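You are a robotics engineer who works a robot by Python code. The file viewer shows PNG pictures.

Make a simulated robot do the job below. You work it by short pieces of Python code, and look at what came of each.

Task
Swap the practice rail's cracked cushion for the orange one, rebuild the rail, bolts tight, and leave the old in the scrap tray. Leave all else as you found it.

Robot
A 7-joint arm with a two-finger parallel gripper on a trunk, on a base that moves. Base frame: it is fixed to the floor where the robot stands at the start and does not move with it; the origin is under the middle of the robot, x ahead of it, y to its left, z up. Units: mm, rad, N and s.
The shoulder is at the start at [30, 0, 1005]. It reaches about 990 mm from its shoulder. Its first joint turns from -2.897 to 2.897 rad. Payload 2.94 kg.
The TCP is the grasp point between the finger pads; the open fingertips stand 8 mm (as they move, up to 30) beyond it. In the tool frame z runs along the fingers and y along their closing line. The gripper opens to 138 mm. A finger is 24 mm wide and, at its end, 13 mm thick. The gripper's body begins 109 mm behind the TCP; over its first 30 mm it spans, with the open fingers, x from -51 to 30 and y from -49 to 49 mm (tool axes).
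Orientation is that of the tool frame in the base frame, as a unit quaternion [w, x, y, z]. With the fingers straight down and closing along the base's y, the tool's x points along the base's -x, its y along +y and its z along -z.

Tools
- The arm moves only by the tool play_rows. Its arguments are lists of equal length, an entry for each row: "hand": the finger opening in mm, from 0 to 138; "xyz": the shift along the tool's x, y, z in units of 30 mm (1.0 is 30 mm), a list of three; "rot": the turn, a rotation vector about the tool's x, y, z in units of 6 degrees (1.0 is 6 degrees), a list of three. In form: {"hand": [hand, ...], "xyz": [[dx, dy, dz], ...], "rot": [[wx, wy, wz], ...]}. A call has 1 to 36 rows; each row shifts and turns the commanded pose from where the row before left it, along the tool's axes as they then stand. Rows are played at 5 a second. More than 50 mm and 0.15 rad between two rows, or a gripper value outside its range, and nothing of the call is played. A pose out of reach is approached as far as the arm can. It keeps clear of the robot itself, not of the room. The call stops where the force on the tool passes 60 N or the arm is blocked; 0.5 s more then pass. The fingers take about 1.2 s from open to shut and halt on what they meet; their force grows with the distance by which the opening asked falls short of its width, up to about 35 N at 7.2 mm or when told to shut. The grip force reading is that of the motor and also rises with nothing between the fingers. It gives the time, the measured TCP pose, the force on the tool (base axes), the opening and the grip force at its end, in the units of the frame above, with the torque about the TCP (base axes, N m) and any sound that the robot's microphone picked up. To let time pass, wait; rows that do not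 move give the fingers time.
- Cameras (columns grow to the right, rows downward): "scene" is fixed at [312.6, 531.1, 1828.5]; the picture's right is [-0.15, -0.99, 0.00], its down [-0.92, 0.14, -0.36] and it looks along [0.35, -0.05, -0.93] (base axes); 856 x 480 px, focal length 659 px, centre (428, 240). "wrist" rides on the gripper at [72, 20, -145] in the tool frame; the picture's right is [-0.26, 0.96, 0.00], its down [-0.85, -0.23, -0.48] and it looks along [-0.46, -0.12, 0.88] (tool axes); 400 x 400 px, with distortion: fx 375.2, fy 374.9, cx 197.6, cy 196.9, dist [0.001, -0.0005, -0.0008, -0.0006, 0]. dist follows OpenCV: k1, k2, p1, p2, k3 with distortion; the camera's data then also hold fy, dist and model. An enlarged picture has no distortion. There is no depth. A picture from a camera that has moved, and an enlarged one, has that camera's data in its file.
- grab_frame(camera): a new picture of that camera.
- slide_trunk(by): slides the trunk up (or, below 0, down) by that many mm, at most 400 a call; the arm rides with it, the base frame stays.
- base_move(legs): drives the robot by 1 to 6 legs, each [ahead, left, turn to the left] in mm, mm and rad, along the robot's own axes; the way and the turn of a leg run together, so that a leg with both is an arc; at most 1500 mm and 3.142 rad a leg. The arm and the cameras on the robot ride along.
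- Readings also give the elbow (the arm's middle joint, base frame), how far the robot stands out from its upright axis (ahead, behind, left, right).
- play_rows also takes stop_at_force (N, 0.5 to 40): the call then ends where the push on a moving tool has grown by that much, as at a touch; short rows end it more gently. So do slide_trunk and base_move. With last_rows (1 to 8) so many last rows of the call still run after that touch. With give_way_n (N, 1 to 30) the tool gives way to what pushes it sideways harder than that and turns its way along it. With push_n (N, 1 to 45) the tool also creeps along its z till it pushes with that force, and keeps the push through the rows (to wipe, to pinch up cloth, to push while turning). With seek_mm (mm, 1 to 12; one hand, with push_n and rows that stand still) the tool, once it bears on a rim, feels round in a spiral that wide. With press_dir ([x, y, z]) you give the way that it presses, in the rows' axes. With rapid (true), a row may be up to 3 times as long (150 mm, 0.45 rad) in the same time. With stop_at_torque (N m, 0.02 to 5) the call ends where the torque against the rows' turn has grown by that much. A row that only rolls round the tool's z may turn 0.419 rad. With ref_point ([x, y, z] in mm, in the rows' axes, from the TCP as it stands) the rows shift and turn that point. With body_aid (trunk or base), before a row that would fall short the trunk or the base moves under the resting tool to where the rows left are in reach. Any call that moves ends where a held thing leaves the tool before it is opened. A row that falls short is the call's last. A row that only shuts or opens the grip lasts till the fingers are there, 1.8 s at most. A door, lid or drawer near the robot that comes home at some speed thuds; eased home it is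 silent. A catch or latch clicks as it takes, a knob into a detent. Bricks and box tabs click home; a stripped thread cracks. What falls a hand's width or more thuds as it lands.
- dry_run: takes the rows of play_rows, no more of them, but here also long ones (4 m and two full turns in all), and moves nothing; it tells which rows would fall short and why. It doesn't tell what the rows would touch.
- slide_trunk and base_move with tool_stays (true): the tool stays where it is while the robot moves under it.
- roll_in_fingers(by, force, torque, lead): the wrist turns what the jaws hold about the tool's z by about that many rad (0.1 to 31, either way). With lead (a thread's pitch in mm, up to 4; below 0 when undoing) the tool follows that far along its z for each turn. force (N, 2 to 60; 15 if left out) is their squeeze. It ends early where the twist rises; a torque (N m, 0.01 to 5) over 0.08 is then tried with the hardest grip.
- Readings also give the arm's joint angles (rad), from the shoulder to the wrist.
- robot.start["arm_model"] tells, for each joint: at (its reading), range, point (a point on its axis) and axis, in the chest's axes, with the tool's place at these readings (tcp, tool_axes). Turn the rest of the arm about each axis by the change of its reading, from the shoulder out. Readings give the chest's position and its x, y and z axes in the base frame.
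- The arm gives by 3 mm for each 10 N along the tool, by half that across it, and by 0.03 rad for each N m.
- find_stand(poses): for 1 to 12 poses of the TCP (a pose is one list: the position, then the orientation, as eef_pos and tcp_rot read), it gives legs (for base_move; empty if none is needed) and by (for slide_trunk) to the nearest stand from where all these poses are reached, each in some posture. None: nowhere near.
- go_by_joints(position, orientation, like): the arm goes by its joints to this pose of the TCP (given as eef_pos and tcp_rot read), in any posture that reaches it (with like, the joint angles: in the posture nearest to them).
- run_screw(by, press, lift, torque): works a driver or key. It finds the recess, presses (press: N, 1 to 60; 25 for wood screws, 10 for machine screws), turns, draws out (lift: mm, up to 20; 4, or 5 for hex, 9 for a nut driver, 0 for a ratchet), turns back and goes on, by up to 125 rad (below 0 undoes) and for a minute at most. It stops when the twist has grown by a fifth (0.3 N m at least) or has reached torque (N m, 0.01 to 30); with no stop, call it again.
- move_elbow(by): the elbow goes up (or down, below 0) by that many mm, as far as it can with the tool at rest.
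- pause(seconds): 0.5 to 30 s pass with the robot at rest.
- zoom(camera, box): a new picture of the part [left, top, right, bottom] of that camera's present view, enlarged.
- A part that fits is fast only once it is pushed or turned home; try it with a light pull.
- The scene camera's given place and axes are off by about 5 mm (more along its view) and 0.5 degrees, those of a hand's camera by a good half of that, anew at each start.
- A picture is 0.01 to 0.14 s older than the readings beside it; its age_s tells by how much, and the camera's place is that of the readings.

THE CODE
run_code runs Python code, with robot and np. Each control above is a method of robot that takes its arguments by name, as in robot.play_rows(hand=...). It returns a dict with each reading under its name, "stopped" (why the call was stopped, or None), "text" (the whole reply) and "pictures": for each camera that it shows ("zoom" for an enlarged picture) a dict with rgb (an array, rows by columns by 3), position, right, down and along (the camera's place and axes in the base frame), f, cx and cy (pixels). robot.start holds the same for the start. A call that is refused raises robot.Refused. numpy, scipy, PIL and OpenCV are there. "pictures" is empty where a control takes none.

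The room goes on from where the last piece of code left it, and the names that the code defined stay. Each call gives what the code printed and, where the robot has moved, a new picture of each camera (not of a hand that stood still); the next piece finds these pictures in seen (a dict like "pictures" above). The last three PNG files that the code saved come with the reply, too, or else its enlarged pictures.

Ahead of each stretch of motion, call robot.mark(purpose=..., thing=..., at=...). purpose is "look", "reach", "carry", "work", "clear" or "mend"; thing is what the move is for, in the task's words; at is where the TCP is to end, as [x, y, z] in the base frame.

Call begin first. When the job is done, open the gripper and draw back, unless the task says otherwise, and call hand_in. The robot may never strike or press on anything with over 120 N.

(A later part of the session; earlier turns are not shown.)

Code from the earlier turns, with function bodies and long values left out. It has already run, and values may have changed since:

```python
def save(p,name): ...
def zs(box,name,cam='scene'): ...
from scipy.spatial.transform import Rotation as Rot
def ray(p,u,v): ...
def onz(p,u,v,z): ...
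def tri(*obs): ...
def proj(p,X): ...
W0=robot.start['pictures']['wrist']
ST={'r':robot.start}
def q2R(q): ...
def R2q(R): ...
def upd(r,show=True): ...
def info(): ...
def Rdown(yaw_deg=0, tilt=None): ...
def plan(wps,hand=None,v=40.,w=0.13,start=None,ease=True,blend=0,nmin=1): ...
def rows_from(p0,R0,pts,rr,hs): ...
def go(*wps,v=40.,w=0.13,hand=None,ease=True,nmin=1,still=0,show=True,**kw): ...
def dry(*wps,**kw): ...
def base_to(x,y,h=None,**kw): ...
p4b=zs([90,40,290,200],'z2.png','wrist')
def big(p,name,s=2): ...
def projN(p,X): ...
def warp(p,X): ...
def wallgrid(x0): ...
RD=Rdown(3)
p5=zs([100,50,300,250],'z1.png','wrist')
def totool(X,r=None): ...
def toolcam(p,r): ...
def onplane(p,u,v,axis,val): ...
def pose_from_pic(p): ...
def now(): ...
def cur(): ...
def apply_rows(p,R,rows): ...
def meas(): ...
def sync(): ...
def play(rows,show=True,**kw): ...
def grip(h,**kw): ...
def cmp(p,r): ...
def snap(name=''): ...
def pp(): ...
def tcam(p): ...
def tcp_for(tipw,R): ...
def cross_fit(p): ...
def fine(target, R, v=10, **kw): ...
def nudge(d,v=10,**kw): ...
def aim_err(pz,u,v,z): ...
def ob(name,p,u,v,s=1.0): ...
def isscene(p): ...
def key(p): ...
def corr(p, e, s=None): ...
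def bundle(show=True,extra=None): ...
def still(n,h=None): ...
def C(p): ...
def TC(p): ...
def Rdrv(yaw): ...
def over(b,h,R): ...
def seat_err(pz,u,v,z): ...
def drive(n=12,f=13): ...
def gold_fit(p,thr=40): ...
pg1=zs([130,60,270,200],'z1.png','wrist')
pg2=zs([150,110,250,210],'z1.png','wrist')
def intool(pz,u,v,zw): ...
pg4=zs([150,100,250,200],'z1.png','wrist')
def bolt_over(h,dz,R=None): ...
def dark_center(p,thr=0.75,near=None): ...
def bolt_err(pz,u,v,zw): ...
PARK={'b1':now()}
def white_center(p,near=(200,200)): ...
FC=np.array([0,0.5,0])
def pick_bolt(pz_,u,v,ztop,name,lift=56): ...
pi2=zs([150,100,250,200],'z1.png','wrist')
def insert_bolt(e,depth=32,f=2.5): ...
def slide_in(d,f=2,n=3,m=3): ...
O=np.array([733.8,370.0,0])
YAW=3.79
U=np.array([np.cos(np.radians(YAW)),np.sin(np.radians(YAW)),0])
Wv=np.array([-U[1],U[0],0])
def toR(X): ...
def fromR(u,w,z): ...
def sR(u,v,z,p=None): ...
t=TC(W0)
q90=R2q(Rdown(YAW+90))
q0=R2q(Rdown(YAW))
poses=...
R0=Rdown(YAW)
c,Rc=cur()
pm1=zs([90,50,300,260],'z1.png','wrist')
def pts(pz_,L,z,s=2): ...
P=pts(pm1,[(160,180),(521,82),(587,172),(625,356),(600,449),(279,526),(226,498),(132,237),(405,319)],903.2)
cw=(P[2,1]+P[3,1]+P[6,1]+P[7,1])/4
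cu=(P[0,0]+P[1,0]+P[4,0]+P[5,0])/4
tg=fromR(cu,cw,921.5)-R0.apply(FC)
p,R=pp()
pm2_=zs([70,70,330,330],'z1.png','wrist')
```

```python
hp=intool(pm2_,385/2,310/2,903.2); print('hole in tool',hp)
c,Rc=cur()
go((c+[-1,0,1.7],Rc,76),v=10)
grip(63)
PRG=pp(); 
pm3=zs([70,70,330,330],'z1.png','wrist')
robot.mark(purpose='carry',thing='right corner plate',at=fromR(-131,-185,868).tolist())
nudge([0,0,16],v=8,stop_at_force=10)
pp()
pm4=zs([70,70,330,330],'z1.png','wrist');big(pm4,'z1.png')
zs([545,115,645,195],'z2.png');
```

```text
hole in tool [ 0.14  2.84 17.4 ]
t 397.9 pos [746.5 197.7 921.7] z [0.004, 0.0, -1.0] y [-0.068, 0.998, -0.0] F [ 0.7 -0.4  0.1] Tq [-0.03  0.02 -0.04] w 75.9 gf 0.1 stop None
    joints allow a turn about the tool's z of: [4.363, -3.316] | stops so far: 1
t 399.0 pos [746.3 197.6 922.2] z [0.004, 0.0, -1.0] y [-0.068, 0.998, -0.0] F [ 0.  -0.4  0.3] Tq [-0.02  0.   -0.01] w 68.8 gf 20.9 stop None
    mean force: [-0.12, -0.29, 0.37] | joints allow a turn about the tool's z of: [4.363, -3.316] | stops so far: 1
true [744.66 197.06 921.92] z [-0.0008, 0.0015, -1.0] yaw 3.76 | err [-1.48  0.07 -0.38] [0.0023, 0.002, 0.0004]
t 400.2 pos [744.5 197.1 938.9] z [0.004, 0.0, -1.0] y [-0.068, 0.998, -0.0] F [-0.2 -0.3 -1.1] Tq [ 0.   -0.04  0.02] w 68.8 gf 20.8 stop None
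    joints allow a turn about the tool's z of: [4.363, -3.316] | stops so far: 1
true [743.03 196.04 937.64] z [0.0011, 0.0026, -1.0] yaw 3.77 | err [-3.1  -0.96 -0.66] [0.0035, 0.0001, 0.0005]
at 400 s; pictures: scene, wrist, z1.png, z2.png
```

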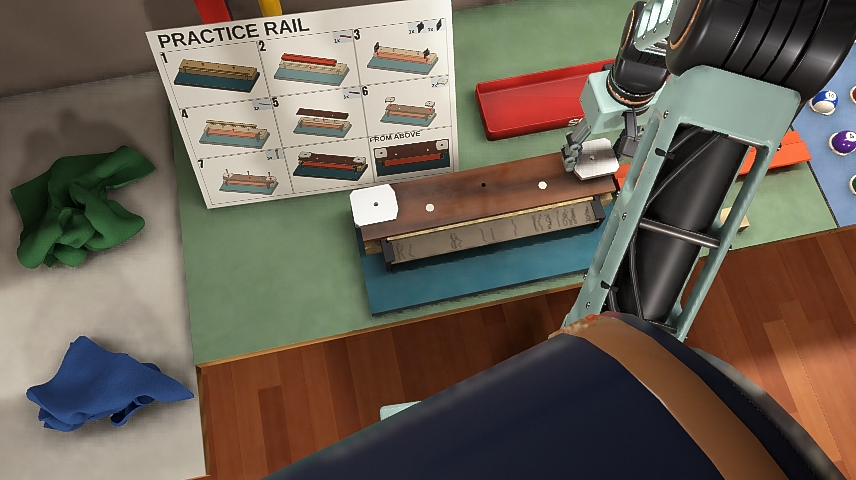

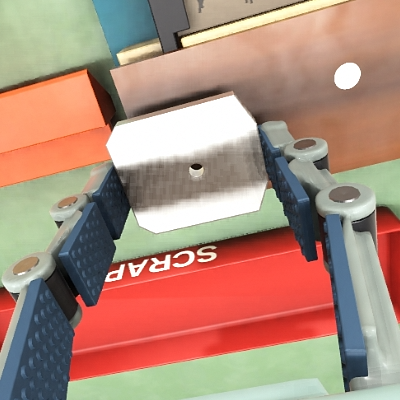

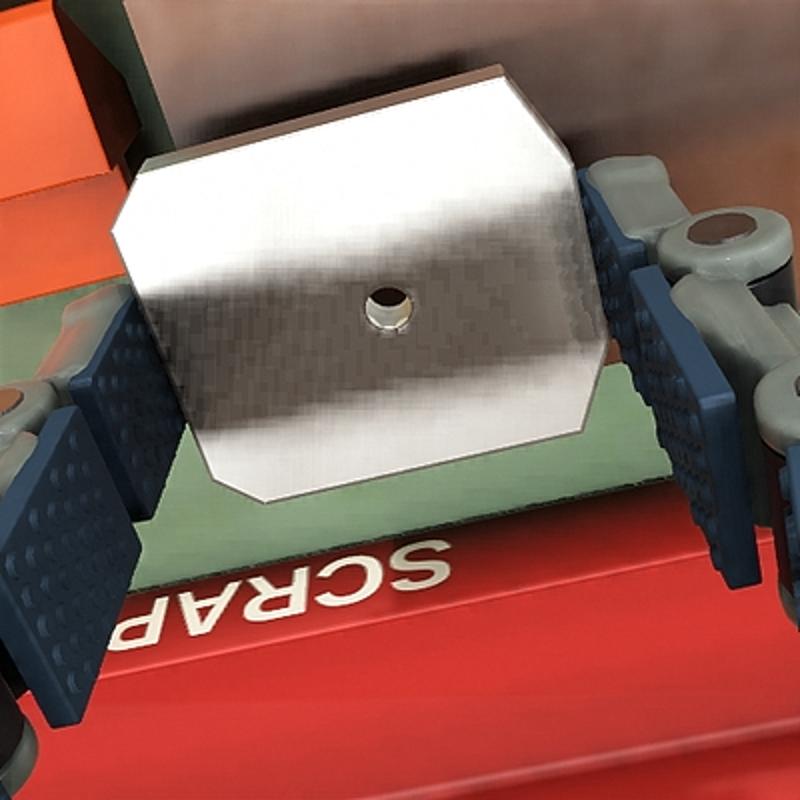

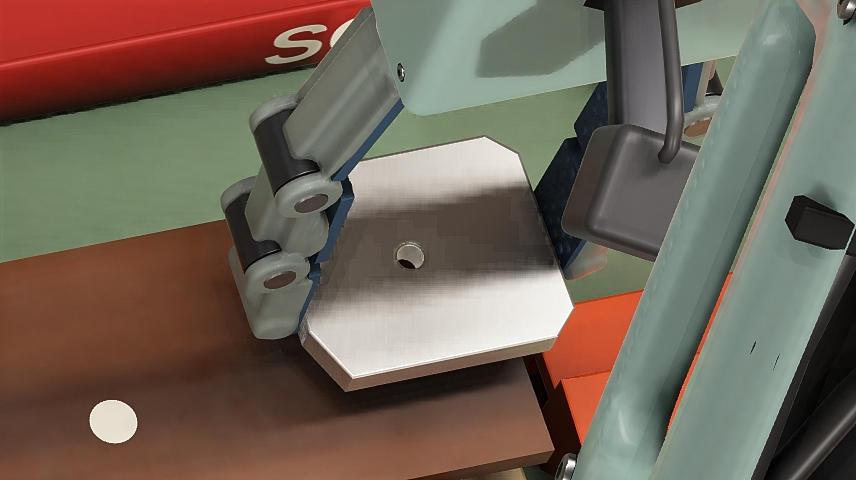

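```python
def est():
    p,R=now(); m,Q=meas(); return (p+m)/2, R*Rot.from_rotvec((R.inv()*Q).as_rotvec()/2)
def blend(k=0.5):
    p,R=est(); c,Rc=ST['cmd']; ST['cmd']=(c+k*(p-c),Rot.from_rotvec(k*(R*Rc.inv()).as_rotvec())*Rc)
def play(rows,show=True,**kw):
    n=len(rows['hand'])
    for i in range(0,n,36):
        sub={k:v[i:i+36] for k,v in rows.items()}
        r=robot.play_rows(**sub,**kw); ST['hand']=sub['hand'][-1]; upd(r,show)
        c0,C0=ST['cmd']; cN,CN=apply_rows(c0,C0,sub)
        if r['stopped'] and "row's line" in r['stopped']:
            k=int(r['stopped'].split('row ')[1].split(':')[0])
            a,A=apply_rows(c0,C0,{q:v[:k-1] for q,v in sub.items()}); b,B=apply_rows(c0,C0,{q:v[:k] for q,v in sub.items()})
            d=b-a; L=np.linalg.norm(d); p,R=est()
            ST['cmd']=(a+d*((p-a)@d)/L**2 if L>1e-6 else a,B); ST['hand']=sub['hand'][k-1]
        elif r['stopped'] or any(k in kw for k in ('give_way_n','seek_mm','body_aid')): ST['cmd']=est()
        elif 'push_n' in kw:
            z=CN.apply([0,0,1]); ST['cmd']=(cN+z*((est()[0]-cN)@z),CN)
        else: ST['cmd']=(cN,CN)
        if r['stopped']: break
    return r
def upd(r,show=True):
    ST['r']=r
    if show:
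        R=q2R(r['tcp_rot']).as_matrix()
        ex=[l for l in r['text'].split('\n') if l.split(':')[0] not in ('time','eef_pos','tcp_rot','force','wrist_torque','width','gripper_force','joint angles','elbow','trunk travel left (down, up)','robot x, y, heading','stands out','chest position','chest axes','stops so far',"joints allow a turn about the tool's z of")]
        print('t',r['time'],'rail',toR(r['eef_pos']).round(1),'F',np.array(r['force']),'Tq',np.array(r['wrist_torque']),'w',r['width'],'gf',r['gripper_force'],' | '.join(x.split('; the commanded')[0] for x in ex))
    return r
def pp():
    p,R=now(); c,Cc=ST['cmd']; M=R.as_matrix()
    print('  cam rail',toR(p),'z',np.round(M[:,2],4).tolist(),'yaw %.2f'%np.degrees(np.arctan2(-M[0,1],M[1,1])),'| err',p-c,np.round((R*Cc.inv()).as_rotvec(),4).tolist()); return p,R
blend(0.8)
go((fromR(-120,-185,938),R0),(fromR(-131,-186,895),R0),v=30,still=1)
pp()
pn1=zs([70,30,330,290],'z1.png','wrist');big(pn1,'z1.png')
```

```text
t 402.0 rail [-131.4 -184.6  893.8] F [-0.1  0.7 -1. ] Tq [ 0.01 -0.01  0.  ] w 68.8 gf 20.8 
  cam rail [-132.17 -185.02  894.21] z [-0.0008, 0.0022, -1.0] yaw 3.75 | err [-1.23  0.9  -0.79] [0.0022, 0.0008, -0.0007]
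at 402 s; pictures: scene, wrist, z1.png
```

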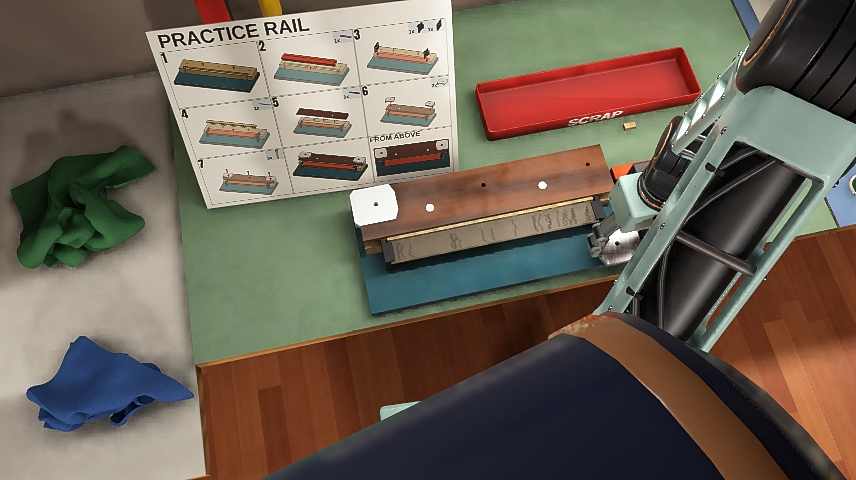

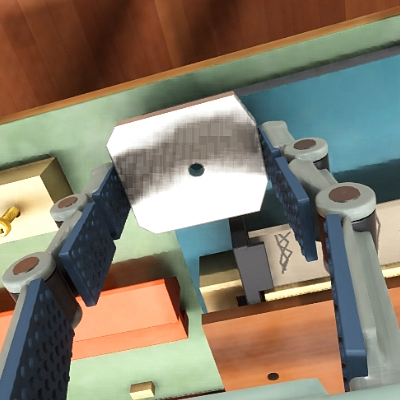

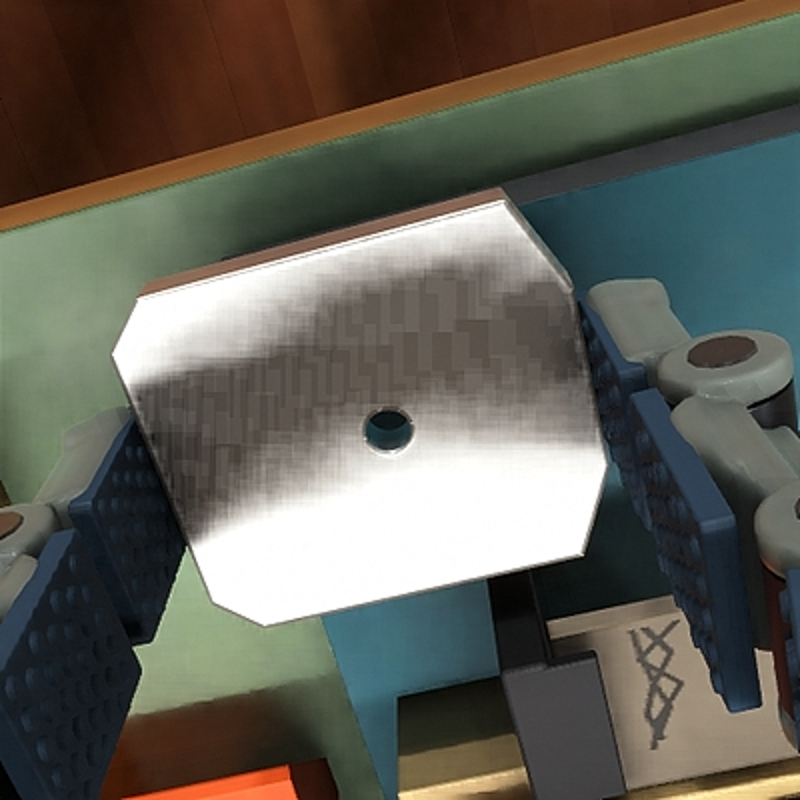

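```python
p,R=now()
print('base edge',pts(pn1,[(325,620),(378,798)],841)); po=pts(pn1,[(112,354),(213,603)],p[2]-18.8); print('plate outer',po)
N1=snap('n1'); qn=zs([180,200,320,340],'z2.png','wrist'); big(qn,'z2.png')
go((fromR(-131,-186.7,876),R0),v=10)
go((fromR(-131,-186.7,861),R0),v=2.5,stop_at_force=3)
PARK['pR']=pp()
zs([570,195,670,275],'z1.png');
```

```text
base edge [[ -79.23 -209.31  841.  ]
 [ -30.22 -211.3   841.  ]]
plate outer [[-154.69 -218.52  875.41]
 [-108.86 -218.36  875.41]]
t 403.1 rail [-130.2 -186.1  875.1] F [ 0.1  0.4 -0.6] Tq [-0.01  0.01 -0.03] w 68.8 gf 20.5 
t 404.8 rail [-131.5 -185.9  868.4] F [0.  0.3 0.4] Tq [ 0.    0.01 -0.03] w 68.8 gf 20.6 stopped in row 6: the force on the tool changed by as much as was asked
  cam rail [-131.54 -186.39  866.61] z [-0.0021, 0.0027, -1.0] yaw 3.75 | err [-0.56  0.27 -0.9 ] [0.0027, 0.0021, -0.0007]
at 405 s; pictures: scene, wrist, z2.png, z1.png
```

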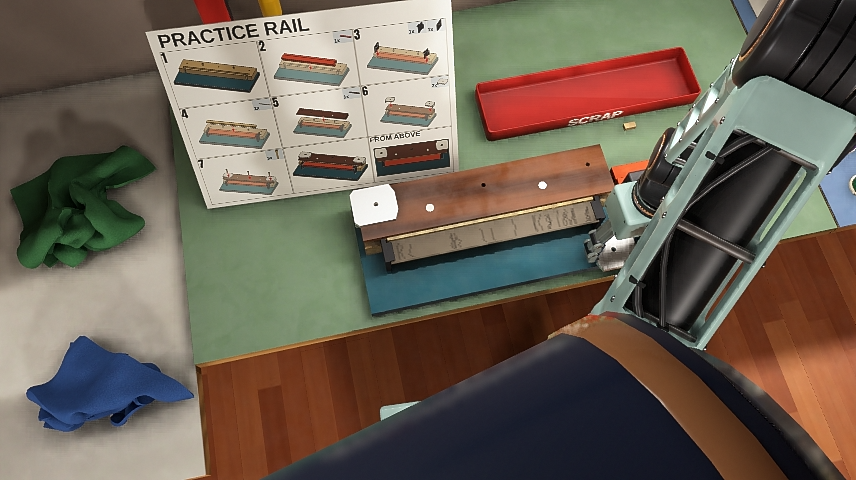

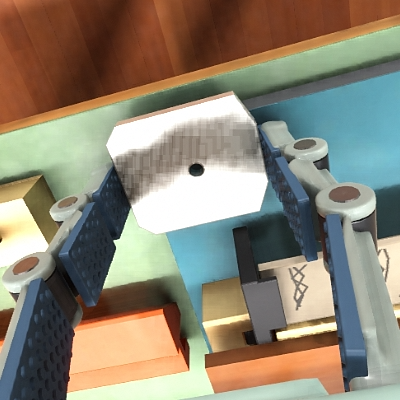

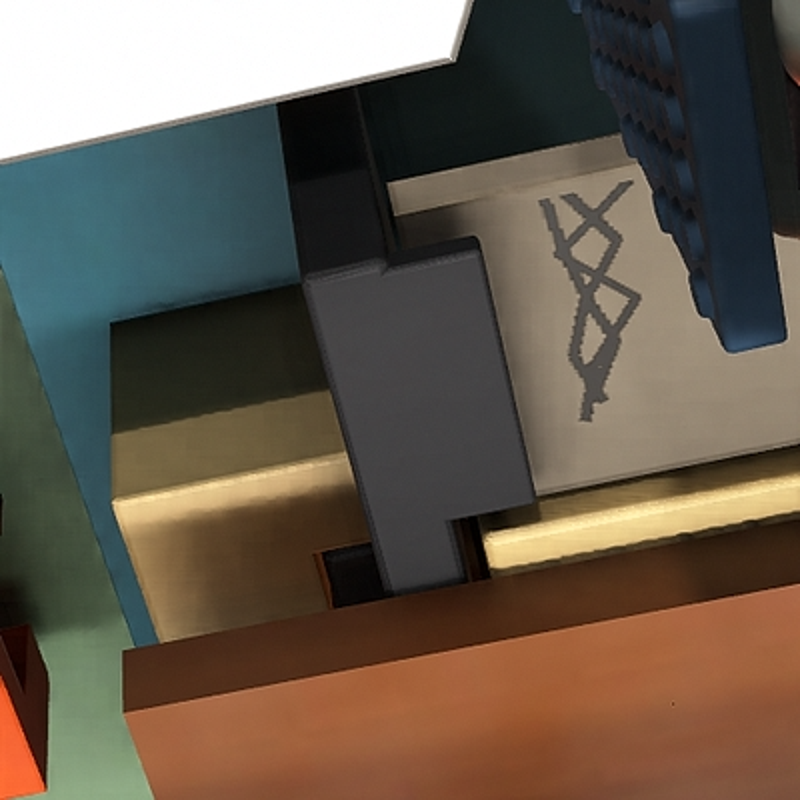

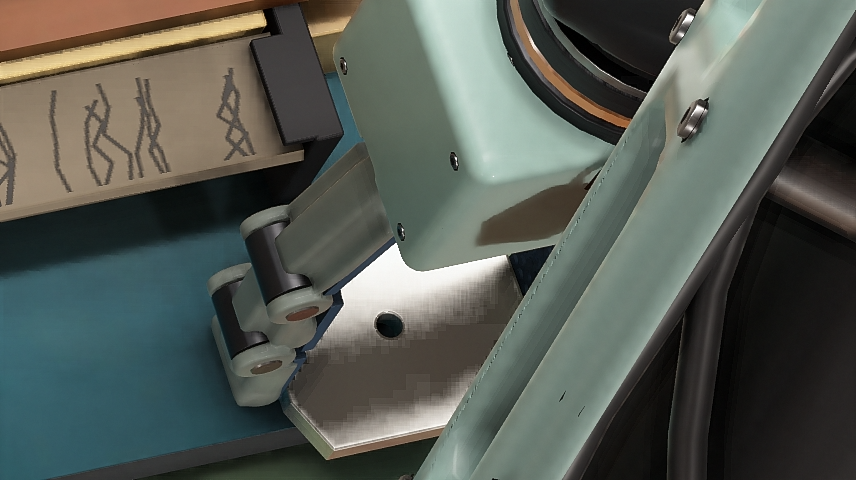

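```python
qn2=zs([165,215,325,375],'z2.png','wrist'); big(qn2,'z2.png')
robot.mark(purpose='clear',thing='right corner plate',at=fromR(-131,-186,910).tolist())
grip(80)
tg=fromR(0,172.8,938)-R0.apply(FC)
robot.mark(purpose='reach',thing='left corner plate',at=tg.tolist())
go((fromR(-131,-186.7,905),R0),(fromR(-100,-110,950),R0),(fromR(-10,140,965),R0),(tg+[0,0,14],R0),(tg+[0,0,4],R0),still=1)
pp()
po1=zs([70,50,330,310],'z1.png','wrist');big(po1,'z1.png')
```

```text
t 405.4 rail [-131.2 -186.4  868.4] F [ 0.1 -0.4 -0.1] Tq [-0.01 -0.04  0.01] w 80.2 gf 0.1 mean force: [-0.01, -0.31, 0.41]
t 408.4 rail [  2.7 169.2 942.3] F [ 0.3  0.  -0.2] Tq [0.   0.   0.02] w 80.2 gf 0.1 
  cam rail [  0.05 170.65 942.46] z [-0.0046, 0.0003, -1.0] yaw 3.68 | err [ 0.16 -1.64  0.46] [0.0003, 0.0046, -0.002]
at 408 s; pictures: scene, wrist, z2.png, z1.png
```

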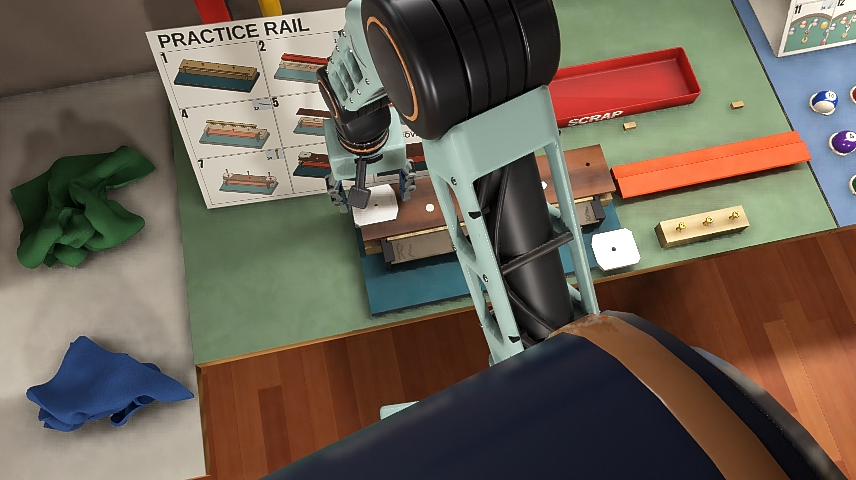

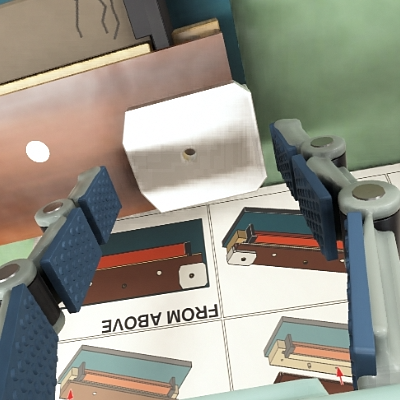

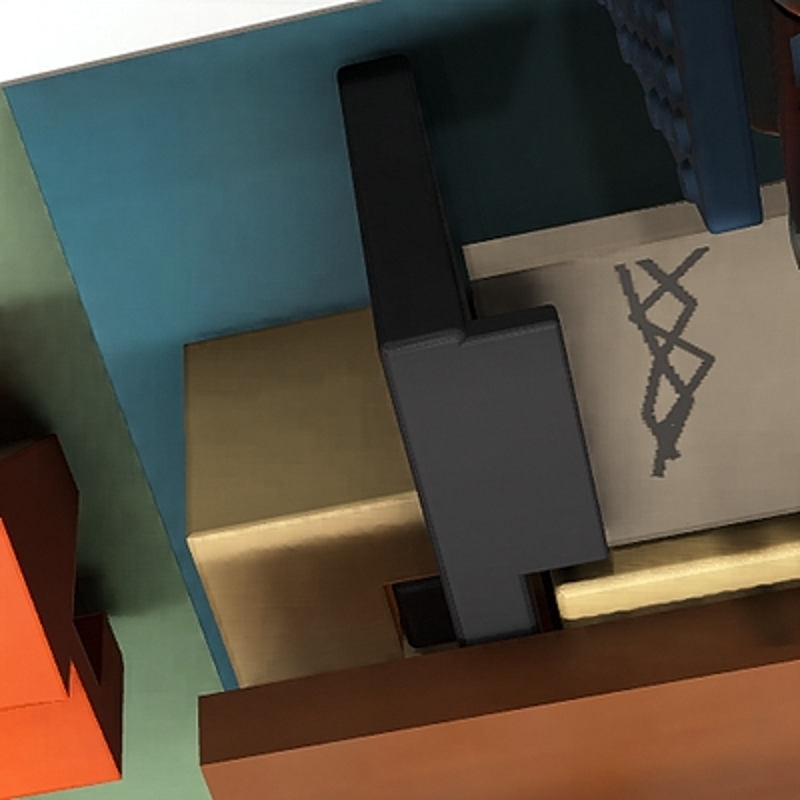

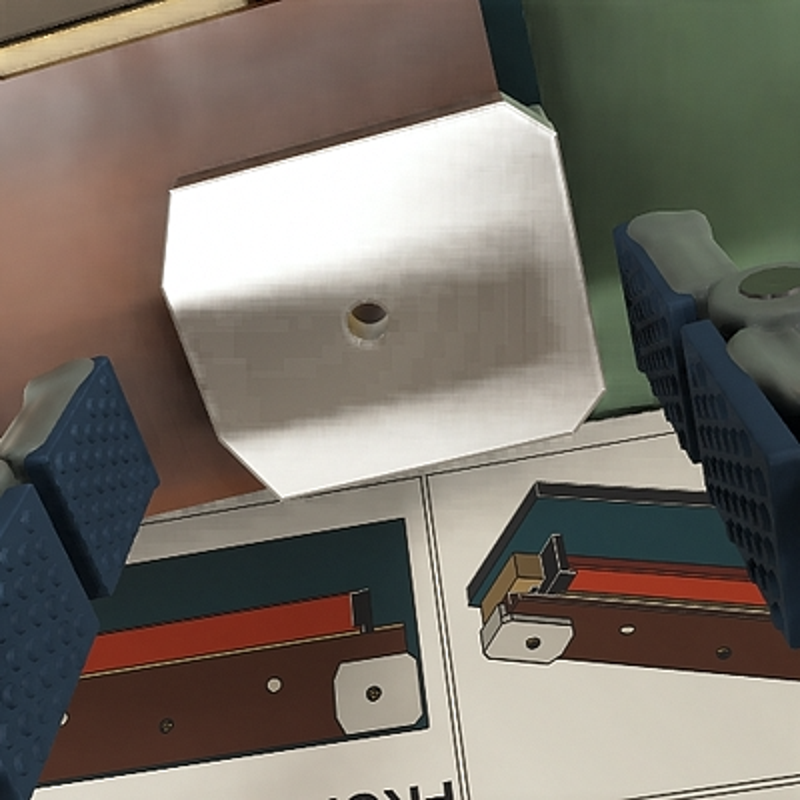

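```python
P=pts(po1,[(503,100),(171,190),(162,287),(220,439),(281,499),(574,432),(605,390),(556,133),(367,325)],903.2); print(P)
cw=(P[2,1]+P[3,1]+P[6,1]+P[7,1])/4; cu=(P[0,0]+P[1,0]+P[4,0]+P[5,0])/4; print(cu,cw)
def rel(target,pz_=None,R=None):
    # commanded position that brings the TCP to target as seen from the picture pz_
    p=pose_from_pic(pz_)[0] if pz_ is not None else now()[0]
    return cur()[0]+(np.array(target)-p)
tg=rel(fromR(cu,cw,922.4)-R0.apply(FC),po1)
go((tg+[0,0,8],R0,79),(tg,R0,77),v=5,stop_at_force=3)
grip(63)
PLG=pp()
robot.mark(purpose='carry',thing='left corner plate',at=fromR(-131,186.5,868).tolist())
nudge([0,0,16],v=8,stop_at_force=10)
po2=zs([70,70,330,330],'z2.png','wrist');big(po2,'z2.png')
if ST['r']['width']>60:
    go((fromR(-120,185,938),R0),(fromR(-131,186,893),R0),v=30,still=1)
pp()
po3=zs([70,70,330,330],'z1.png','wrist');big(po3,'z1.png')
```

```text
[[-30.67 200.53 903.2 ]
 [-30.54 145.66 903.2 ]
 [-15.34 138.51 903.2 ]
 [ 14.54 138.57 903.2 ]
 [ 29.32 145.43 903.2 ]
 [ 29.41 200.48 903.2 ]
 [ 22.62 207.29 903.2 ]
 [-23.56 207.53 903.2 ]
 [  0.09 170.05 903.2 ]]
-0.6192926519373518 172.97473871762904
t 409.9 rail [ -1.2 172.7 922.5] F [ 0.   0.7 -0.9] Tq [-0.04  0.02 -0.01] w 77.3 gf 0.0 
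t 411.1 rail [ -1.  172.5 922.7] F [ 0.9  0.  -1. ] Tq [0.02 0.03 0.  ] w 68.6 gf 20.4 mean force: [-0.2, -0.19, 0.37]
  cam rail [ -0.76 172.46 922.49] z [-0.0009, 0.0033, -1.0] yaw 3.76 | err [ 0.03 -1.66  0.54] [0.0033, 0.0009, -0.0005]
t 412.4 rail [ -0.8 173.2 938.8] F [ 0.2 -0.1 -1.1] Tq [-0.04  0.02  0.  ] w 68.6 gf 21.1 
t 414.6 rail [-128.9  183.5  892.3] F [-0.4  0.  -0.4] Tq [0.   0.02 0.01] w 68.6 gf 20.2 
  cam rail [-131.7   182.97  891.59] z [-0.0027, 0.0009, -1.0] yaw 3.82 | err [-0.5  -3.07 -1.41] [0.0009, 0.0027, 0.0006]
at 415 s; pictures: scene, wrist, z2.png, z1.png
```

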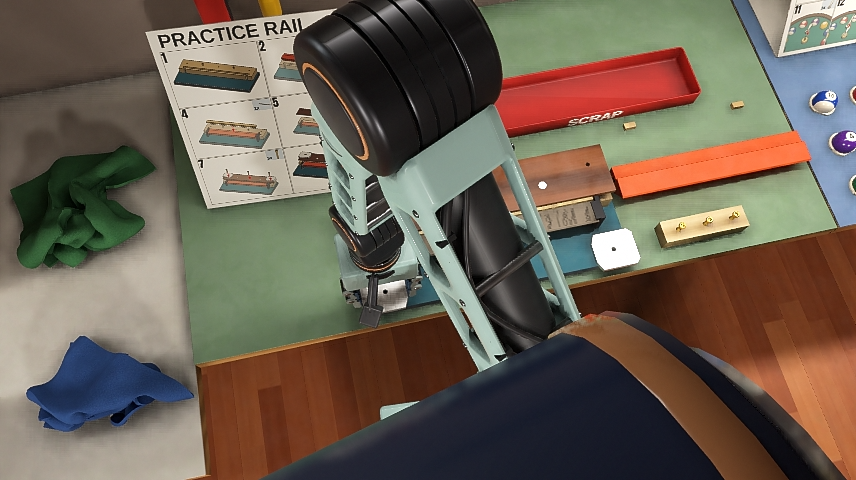

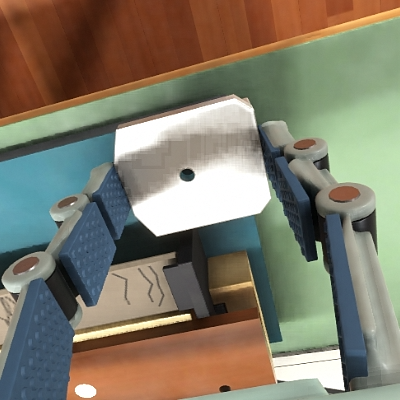

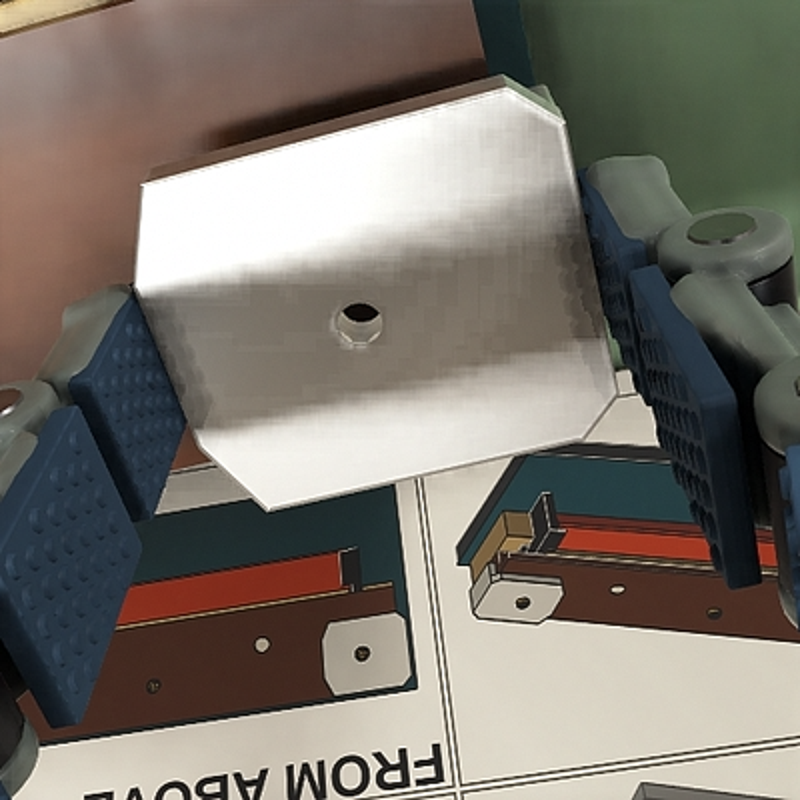

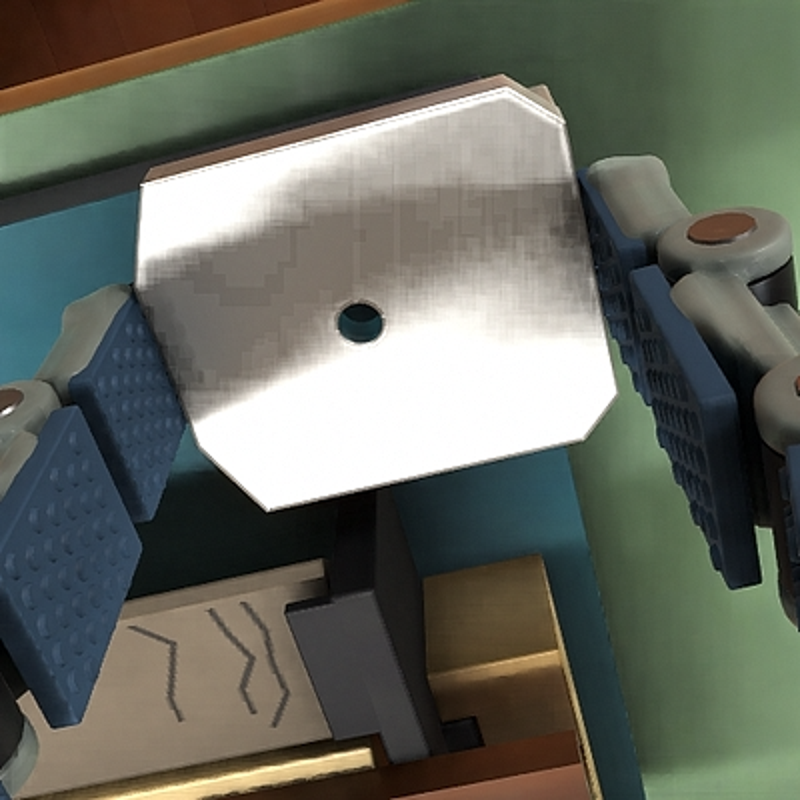

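```python
p,R=now()
be=pts(po3,[(566,450),(645,795)],841); po=pts(po3,[(566,122),(617,393)],p[2]-19.2); print(be,po)
sh=be[:,1].mean()+6.3+2.0-po[:,1].mean(); print('shift',sh)
ql=zs([140,210,300,370],'z2.png','wrist'); big(ql,'z2.png')
c,Rc=cur(); c2=c+Wv*sh; 
go((c2+[0,0,-16],R0),v=10)
go((c2+[0,0,-31],R0),v=2.5,stop_at_force=3)
PARK['pL']=pp()
ql2=zs([140,225,300,385],'z1.png','wrist'); big(ql2,'z1.png')
```

```text
[[-79.06 208.58 841.  ]
 [ 19.82 209.   841.  ]] [[-153.05  218.32  872.39]
 [-107.4   218.1   872.39]]
shift -1.120491393291502
t 415.7 rail [-130.1  183.9  875.9] F [-1.3 -0.4 -0.7] Tq [-0.04 -0.01  0.01] w 68.6 gf 20.6 
t 417.6 rail [-130.2  184.8  870.5] F [0.1 0.3 0.6] Tq [ 0.    0.02 -0.01] w 68.6 gf 20.7 stopped in row 7: the force on the tool changed by as much as was asked
  cam rail [-131.81  185.64  868.55] z [-0.0032, 0.0015, -1.0] yaw 3.74 | err [-0.86  0.71 -0.98] [0.0015, 0.0032, -0.0009]
at 418 s; pictures: scene, wrist, z2.png, z1.png
```

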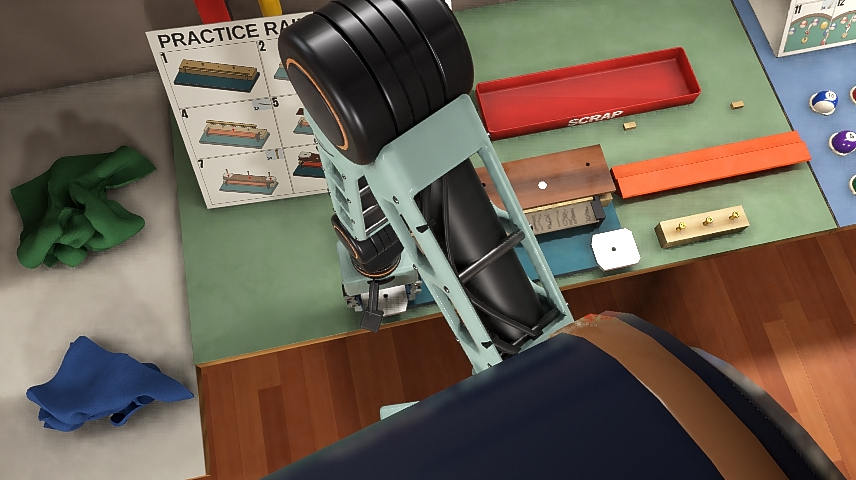

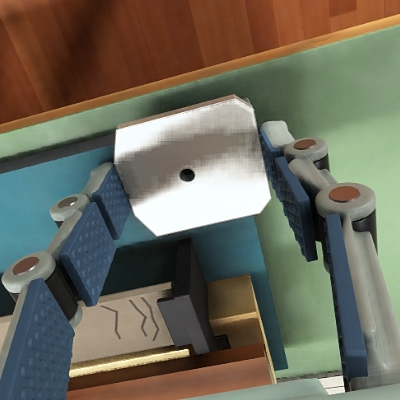

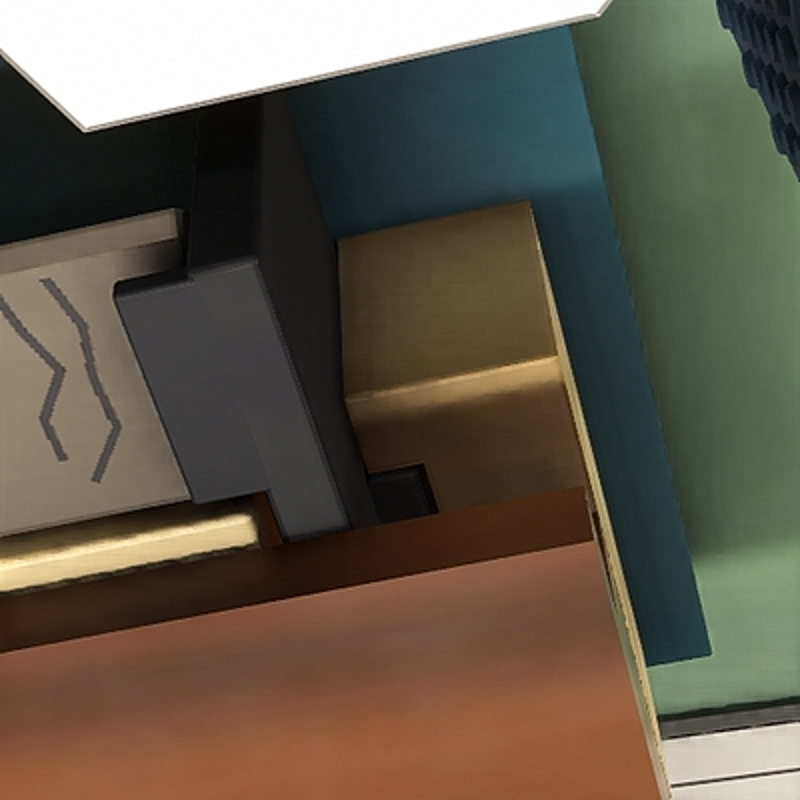

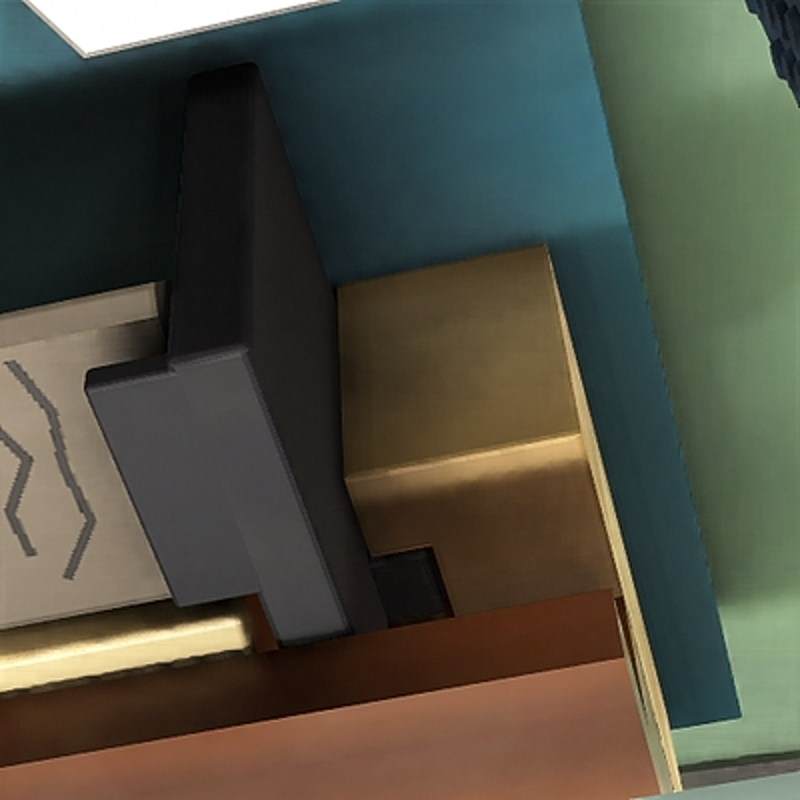

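```python
def railcam(p):
    q=C(p); M=np.stack([U,Wv,[0,0,1.]]); q=dict(q); q['position']=M@(q['position']-O)
    for k in ('right','down','along'): q[k]=M@q[k]
    return q
def RP(p,u,v,axis,val,s=2): return onplane(railcam(p),u/s,v/s,'uwz'.index(axis),val)
print('R: cap top',RP(qn2,202,766,'z',895.1)); uc=RP(qn2,202,766,'z',895.1)[0]; print('cap bot',RP(qn2,199,696,'u',uc))
b=RP(qn2,185,345,'z',841); print('body bot',b,'top',RP(qn2,188,537,'u',b[0]))
e1=RP(qn2,338,68,'z',841);e2=RP(qn2,410,55,'z',841); print('ec bot',e1,e2); et=RP(qn2,383,349,'u',e1[0]); print('ec top',et)
for n,(u,v) in dict(lipF=(558,319),lipB=(607,559),notch=(524,574),back1=(462,645),back2=(535,634)).items(): print(n,RP(qn2,u,v,'z',et[2]))
zt=RP(qn2,188,537,'u',b[0])[2]
for n,(u,v) in dict(slot1=(385,582),slot2=(402,655)).items(): print(n,RP(qn2,u,v,'z',zt))
print('L: cap top',RP(ql2,624,658,'z',895.1),'bot',RP(ql2,613,591,'u',RP(ql2,624,658,'z',895.1)[0]))
b=RP(ql2,547,244,'z',841); print('body bot',b,'top',RP(ql2,581,436,'u',b[0]))
e1=RP(ql2,257,63,'z',841); print('ec',e1,RP(ql2,190,75,'z',841),RP(ql2,248,350,'u',e1[0]))
for n,a,b in (('nose',(ql,175,210),(ql2,155,283)),('noseT',(ql,178,237),(ql2,158,316)),('strip',(ql,252,516),(ql2,245,620)),('lipB',(ql,195,502),(ql2,176,605)),('ecT',(ql,257,263),(ql2,248,350))):
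    print(n,tri((railcam(a[0]),a[1]/2,a[2]/2),(railcam(b[0]),b[1]/2,b[2]/2)))
```

```text
R: cap top [ -52.83 -199.43  895.1 ]
cap bot [ -52.83 -199.58  887.31]
body bot [ -56.46 -199.56  841.  ] top [ -56.46 -199.55  870.5 ]
ec bot [ -89.95 -173.8   841.  ] [ -89.6  -165.93  841.  ]
ec top [ -89.95 -173.54  885.78]
lipF [ -89.4  -158.25  885.78]
lipB [ -59.49 -158.41  885.78]
notch [ -59.52 -166.26  885.78]
back1 [ -51.51 -173.66  885.78]
back2 [ -51.22 -166.59  885.78]
slot1 [ -44.73 -181.01  870.5 ]
slot2 [ -33.28 -181.47  870.5 ]
L: cap top [-51.55 200.77 895.1 ] bot [-51.55 200.9  887.5 ]
body bot [-55.63 200.91 841.  ] top [-55.63 200.77 871.26]
ec [-89.05 174.71 841.  ] [-89.39 167.06 841.  ] [-89.05 174.63 886.24]
nose (array([-84.41, 162.44, 868.4 ]), [0.85, 0.85])
noseT (array([-84.08, 162.95, 872.99]), [0.86, 0.86])
strip (array([-53.33, 163.33, 884.34]), [1.06, 1.06])
lipB (array([-56.09, 157.21, 883.41]), [0.77, 0.77])
ecT (array([-83.84, 172.03, 880.03]), [0.99, 0.99])
at 418 s; pictures: none, as the robot has not moved
```

```python
R9=Rdown(YAW+90)
robot.mark(purpose='clear',thing='left corner plate',at=fromR(-131,185,905).tolist())
grip(80)
tg=fromR(-11,0,940)-R9.apply(FC)
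robot.mark(purpose='reach',thing='rail cap',at=tg.tolist())
c,Rc=cur()
go((c+[0,0,38],R0),(fromR(-105,140,955),Rdown(YAW+22),86),(tg+[0,0,25],Rdown(YAW+80),96),(tg+[0,0,6],R9,96),still=1)
pp();info()
Q1=snap('q1')
pq1=zs([60,40,340,320],'z1.png','wrist');big(pq1,'z1.png')
```

```text
t 418.1 rail [-130.2  184.8  870.5] F [ 0.8 -0.5  0.7] Tq [-0.02  0.04  0.01] w 80.6 gf 0.0 mean force: [-0.26, 0.32, -0.17]
t 421.5 rail [-10.4   0.5 943.5] F [-0.3 -0.2 -0.6] Tq [0.02 0.01 0.03] w 96.4 gf 0.0 
  cam rail [ -9.9   -0.31 943.51] z [-0.0064, 0.0028, -1.0] yaw 93.60 | err [ 0.61 -0.27 -2.49] [0.0028, 0.0064, -0.0034]
joint angles [0.445, 0.597, 0.438, 2.152, -0.513, 0.497, -1.264]
elbow [540.4, 311.4, 1509.7]
trunk travel left (down, up) [-450.0, 4.0]
robot x, y, heading [300.6, 403.0, -0.018]
stands out [497.0, 283.0, 283.0, 283.0]
chest position [298.5, 400.6, 1229.6]
at 422 s; pictures: scene, wrist, z1.png
```

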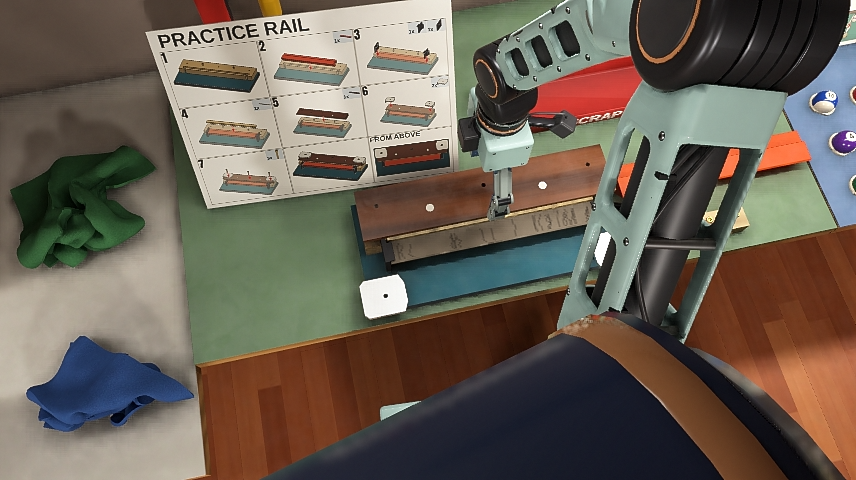

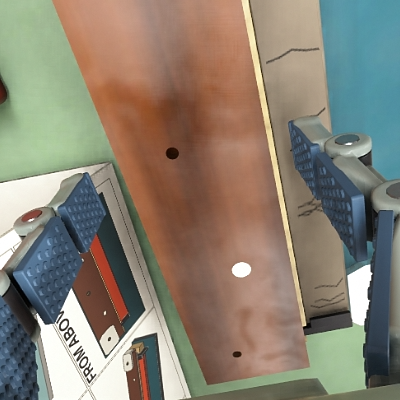

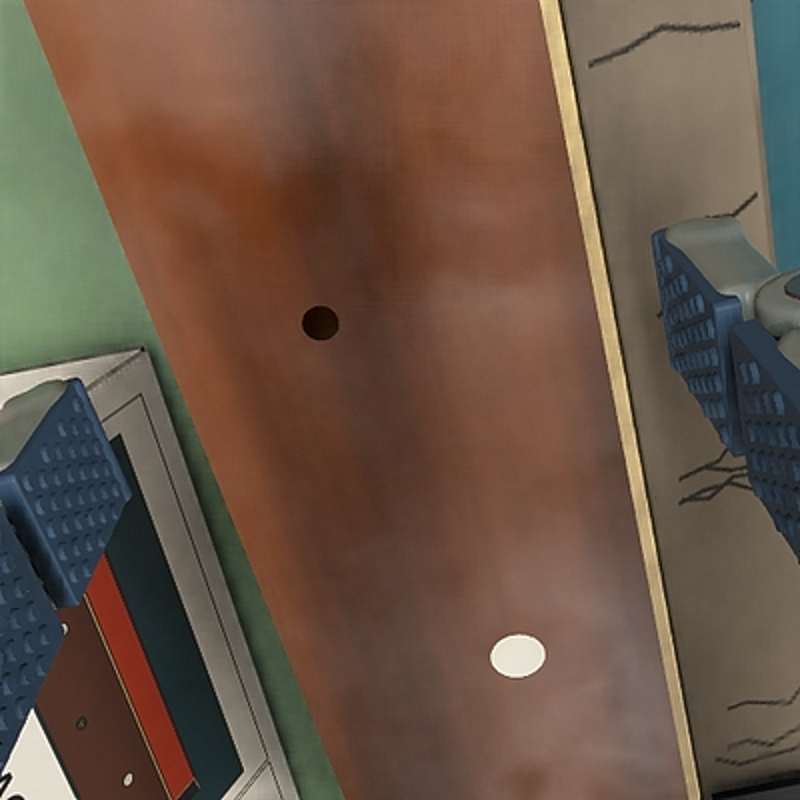

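```python
P=pts(pq1,[(25,0),(343,797),(541,0),(687,797),(320.5,323),(518,656)],895.1); print(P)
print('strip',pts(pq1,[(559,0),(701,797)],886.5),'nose',pts(pq1,[(752,0),(775,250)],872))
ob('hM',pq1,160.25,161.5);ob('hM',pi2,177,122);ob('dL',pq1,259,328)
qq=zs([190,320,320,400],'z2.png','wrist');big(qq,'z2.png')
cu=P[:4,0].mean()
tg=rel(fromR(cu,P[4,1],913.6)-R9.apply(FC),pq1)
go((tg+[0,0,10],R9,95),v=12)
go((tg,R9,92),v=4,stop_at_force=3)
grip(0)
CAPG=pp(); CAPCMD=cur()
pq2=zs([60,40,340,320],'z1.png','wrist');big(pq2,'z1.png');Q2=snap('q2')
```

```text
[[ 31.21 -68.33 895.1 ]
 [ 31.47 122.11 895.1 ]
 [-51.95 -46.08 895.1 ]
 [-51.31 144.63 895.1 ]
 [  0.32  -0.33 895.1 ]
 [-19.74  89.7  895.1 ]]
strip [[-55.86 -44.12 886.5 ]
 [-55.68 155.24 886.5 ]] nose [[-92.48 -32.78 872.  ]
 [-92.12  17.25 872.  ]]
t 422.9 rail [ -9.6   0.6 923.8] F [ 0.  -0.7  0.8] Tq [ 0.02  0.   -0.02] w 95.5 gf 0.1 
t 424.0 rail [ -8.5  -0.5 914.2] F [-0.6 -0.3 -0.3] Tq [-0.02  0.02  0.  ] w 92.0 gf 0.1 
t 425.1 rail [ -9.4   1.2 915. ] F [-1.7  0.  -0.6] Tq [0.05 0.16 0.01] w 82.7 gf 34.8 mean force: [-1.14, -0.09, 0.38]
  cam rail [-10.18   0.7  914.21] z [-0.0087, 0.0033, -1.0] yaw 93.68 | err [ 0.01  0.72 -1.88] [0.0033, 0.0087, -0.0019]
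at 425 s; pictures: scene, wrist, z2.png, z1.png
```

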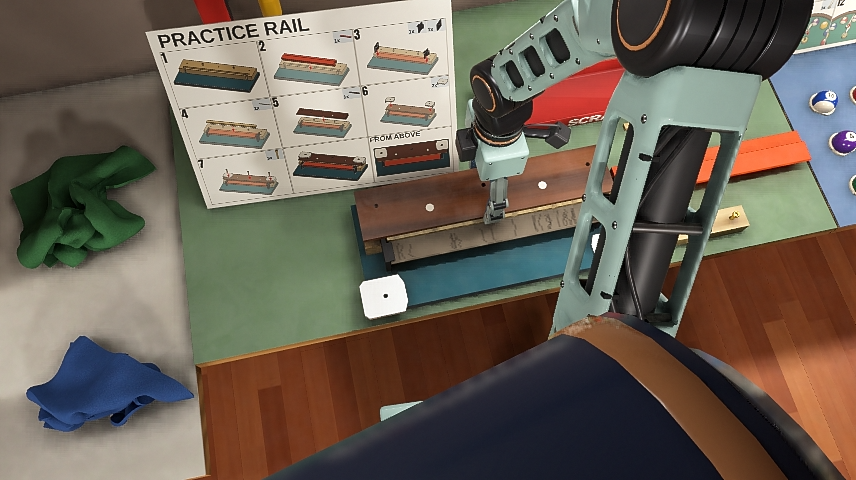

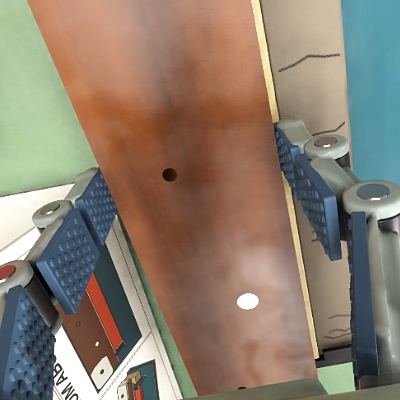

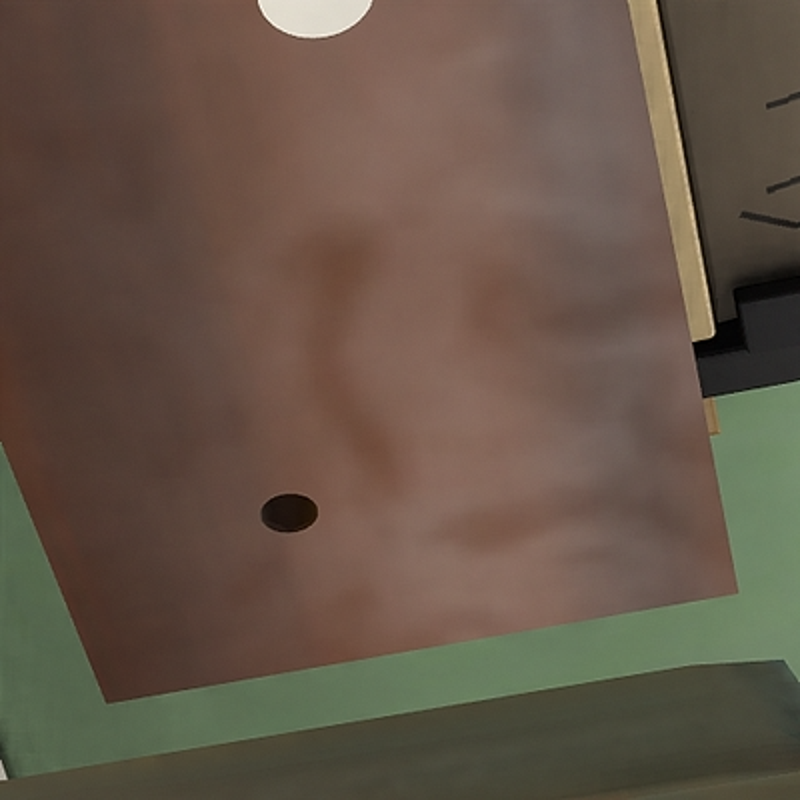

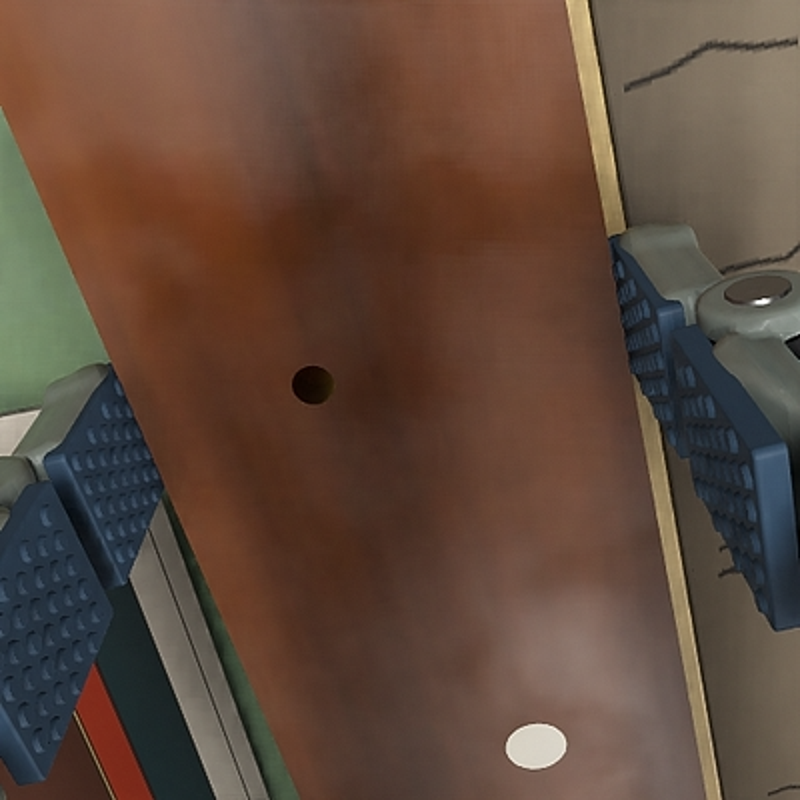

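```python
sq0=zs([340,130,640,300],'z3.png')
robot.mark(purpose='carry',thing='rail cap',at=(cur()[0]+[0,0,40]).tolist())
nudge([0,0,40],v=4,stop_at_force=14,still=2)
pp()
pq3=zs([60,40,340,320],'z1.png','wrist');big(pq3,'z1.png');Q3=snap('q3')
sq=zs([340,130,640,300],'z2.png')
```

```text
t 428.1 rail [ -9.7   0.6 954.2] F [-0.5 -1.  -3.6] Tq [0.03 0.04 0.01] w 82.7 gf 34.3 mean force: [0.37, -0.15, -4.07]
  cam rail [ -9.46   1.1  953.49] z [-0.0054, 0.0038, -1.0] yaw 93.59 | err [ 0.7   1.16 -2.6 ] [0.0038, 0.0055, -0.0035]
at 428 s; pictures: scene, wrist, z3.png, z1.png, z2.png
```

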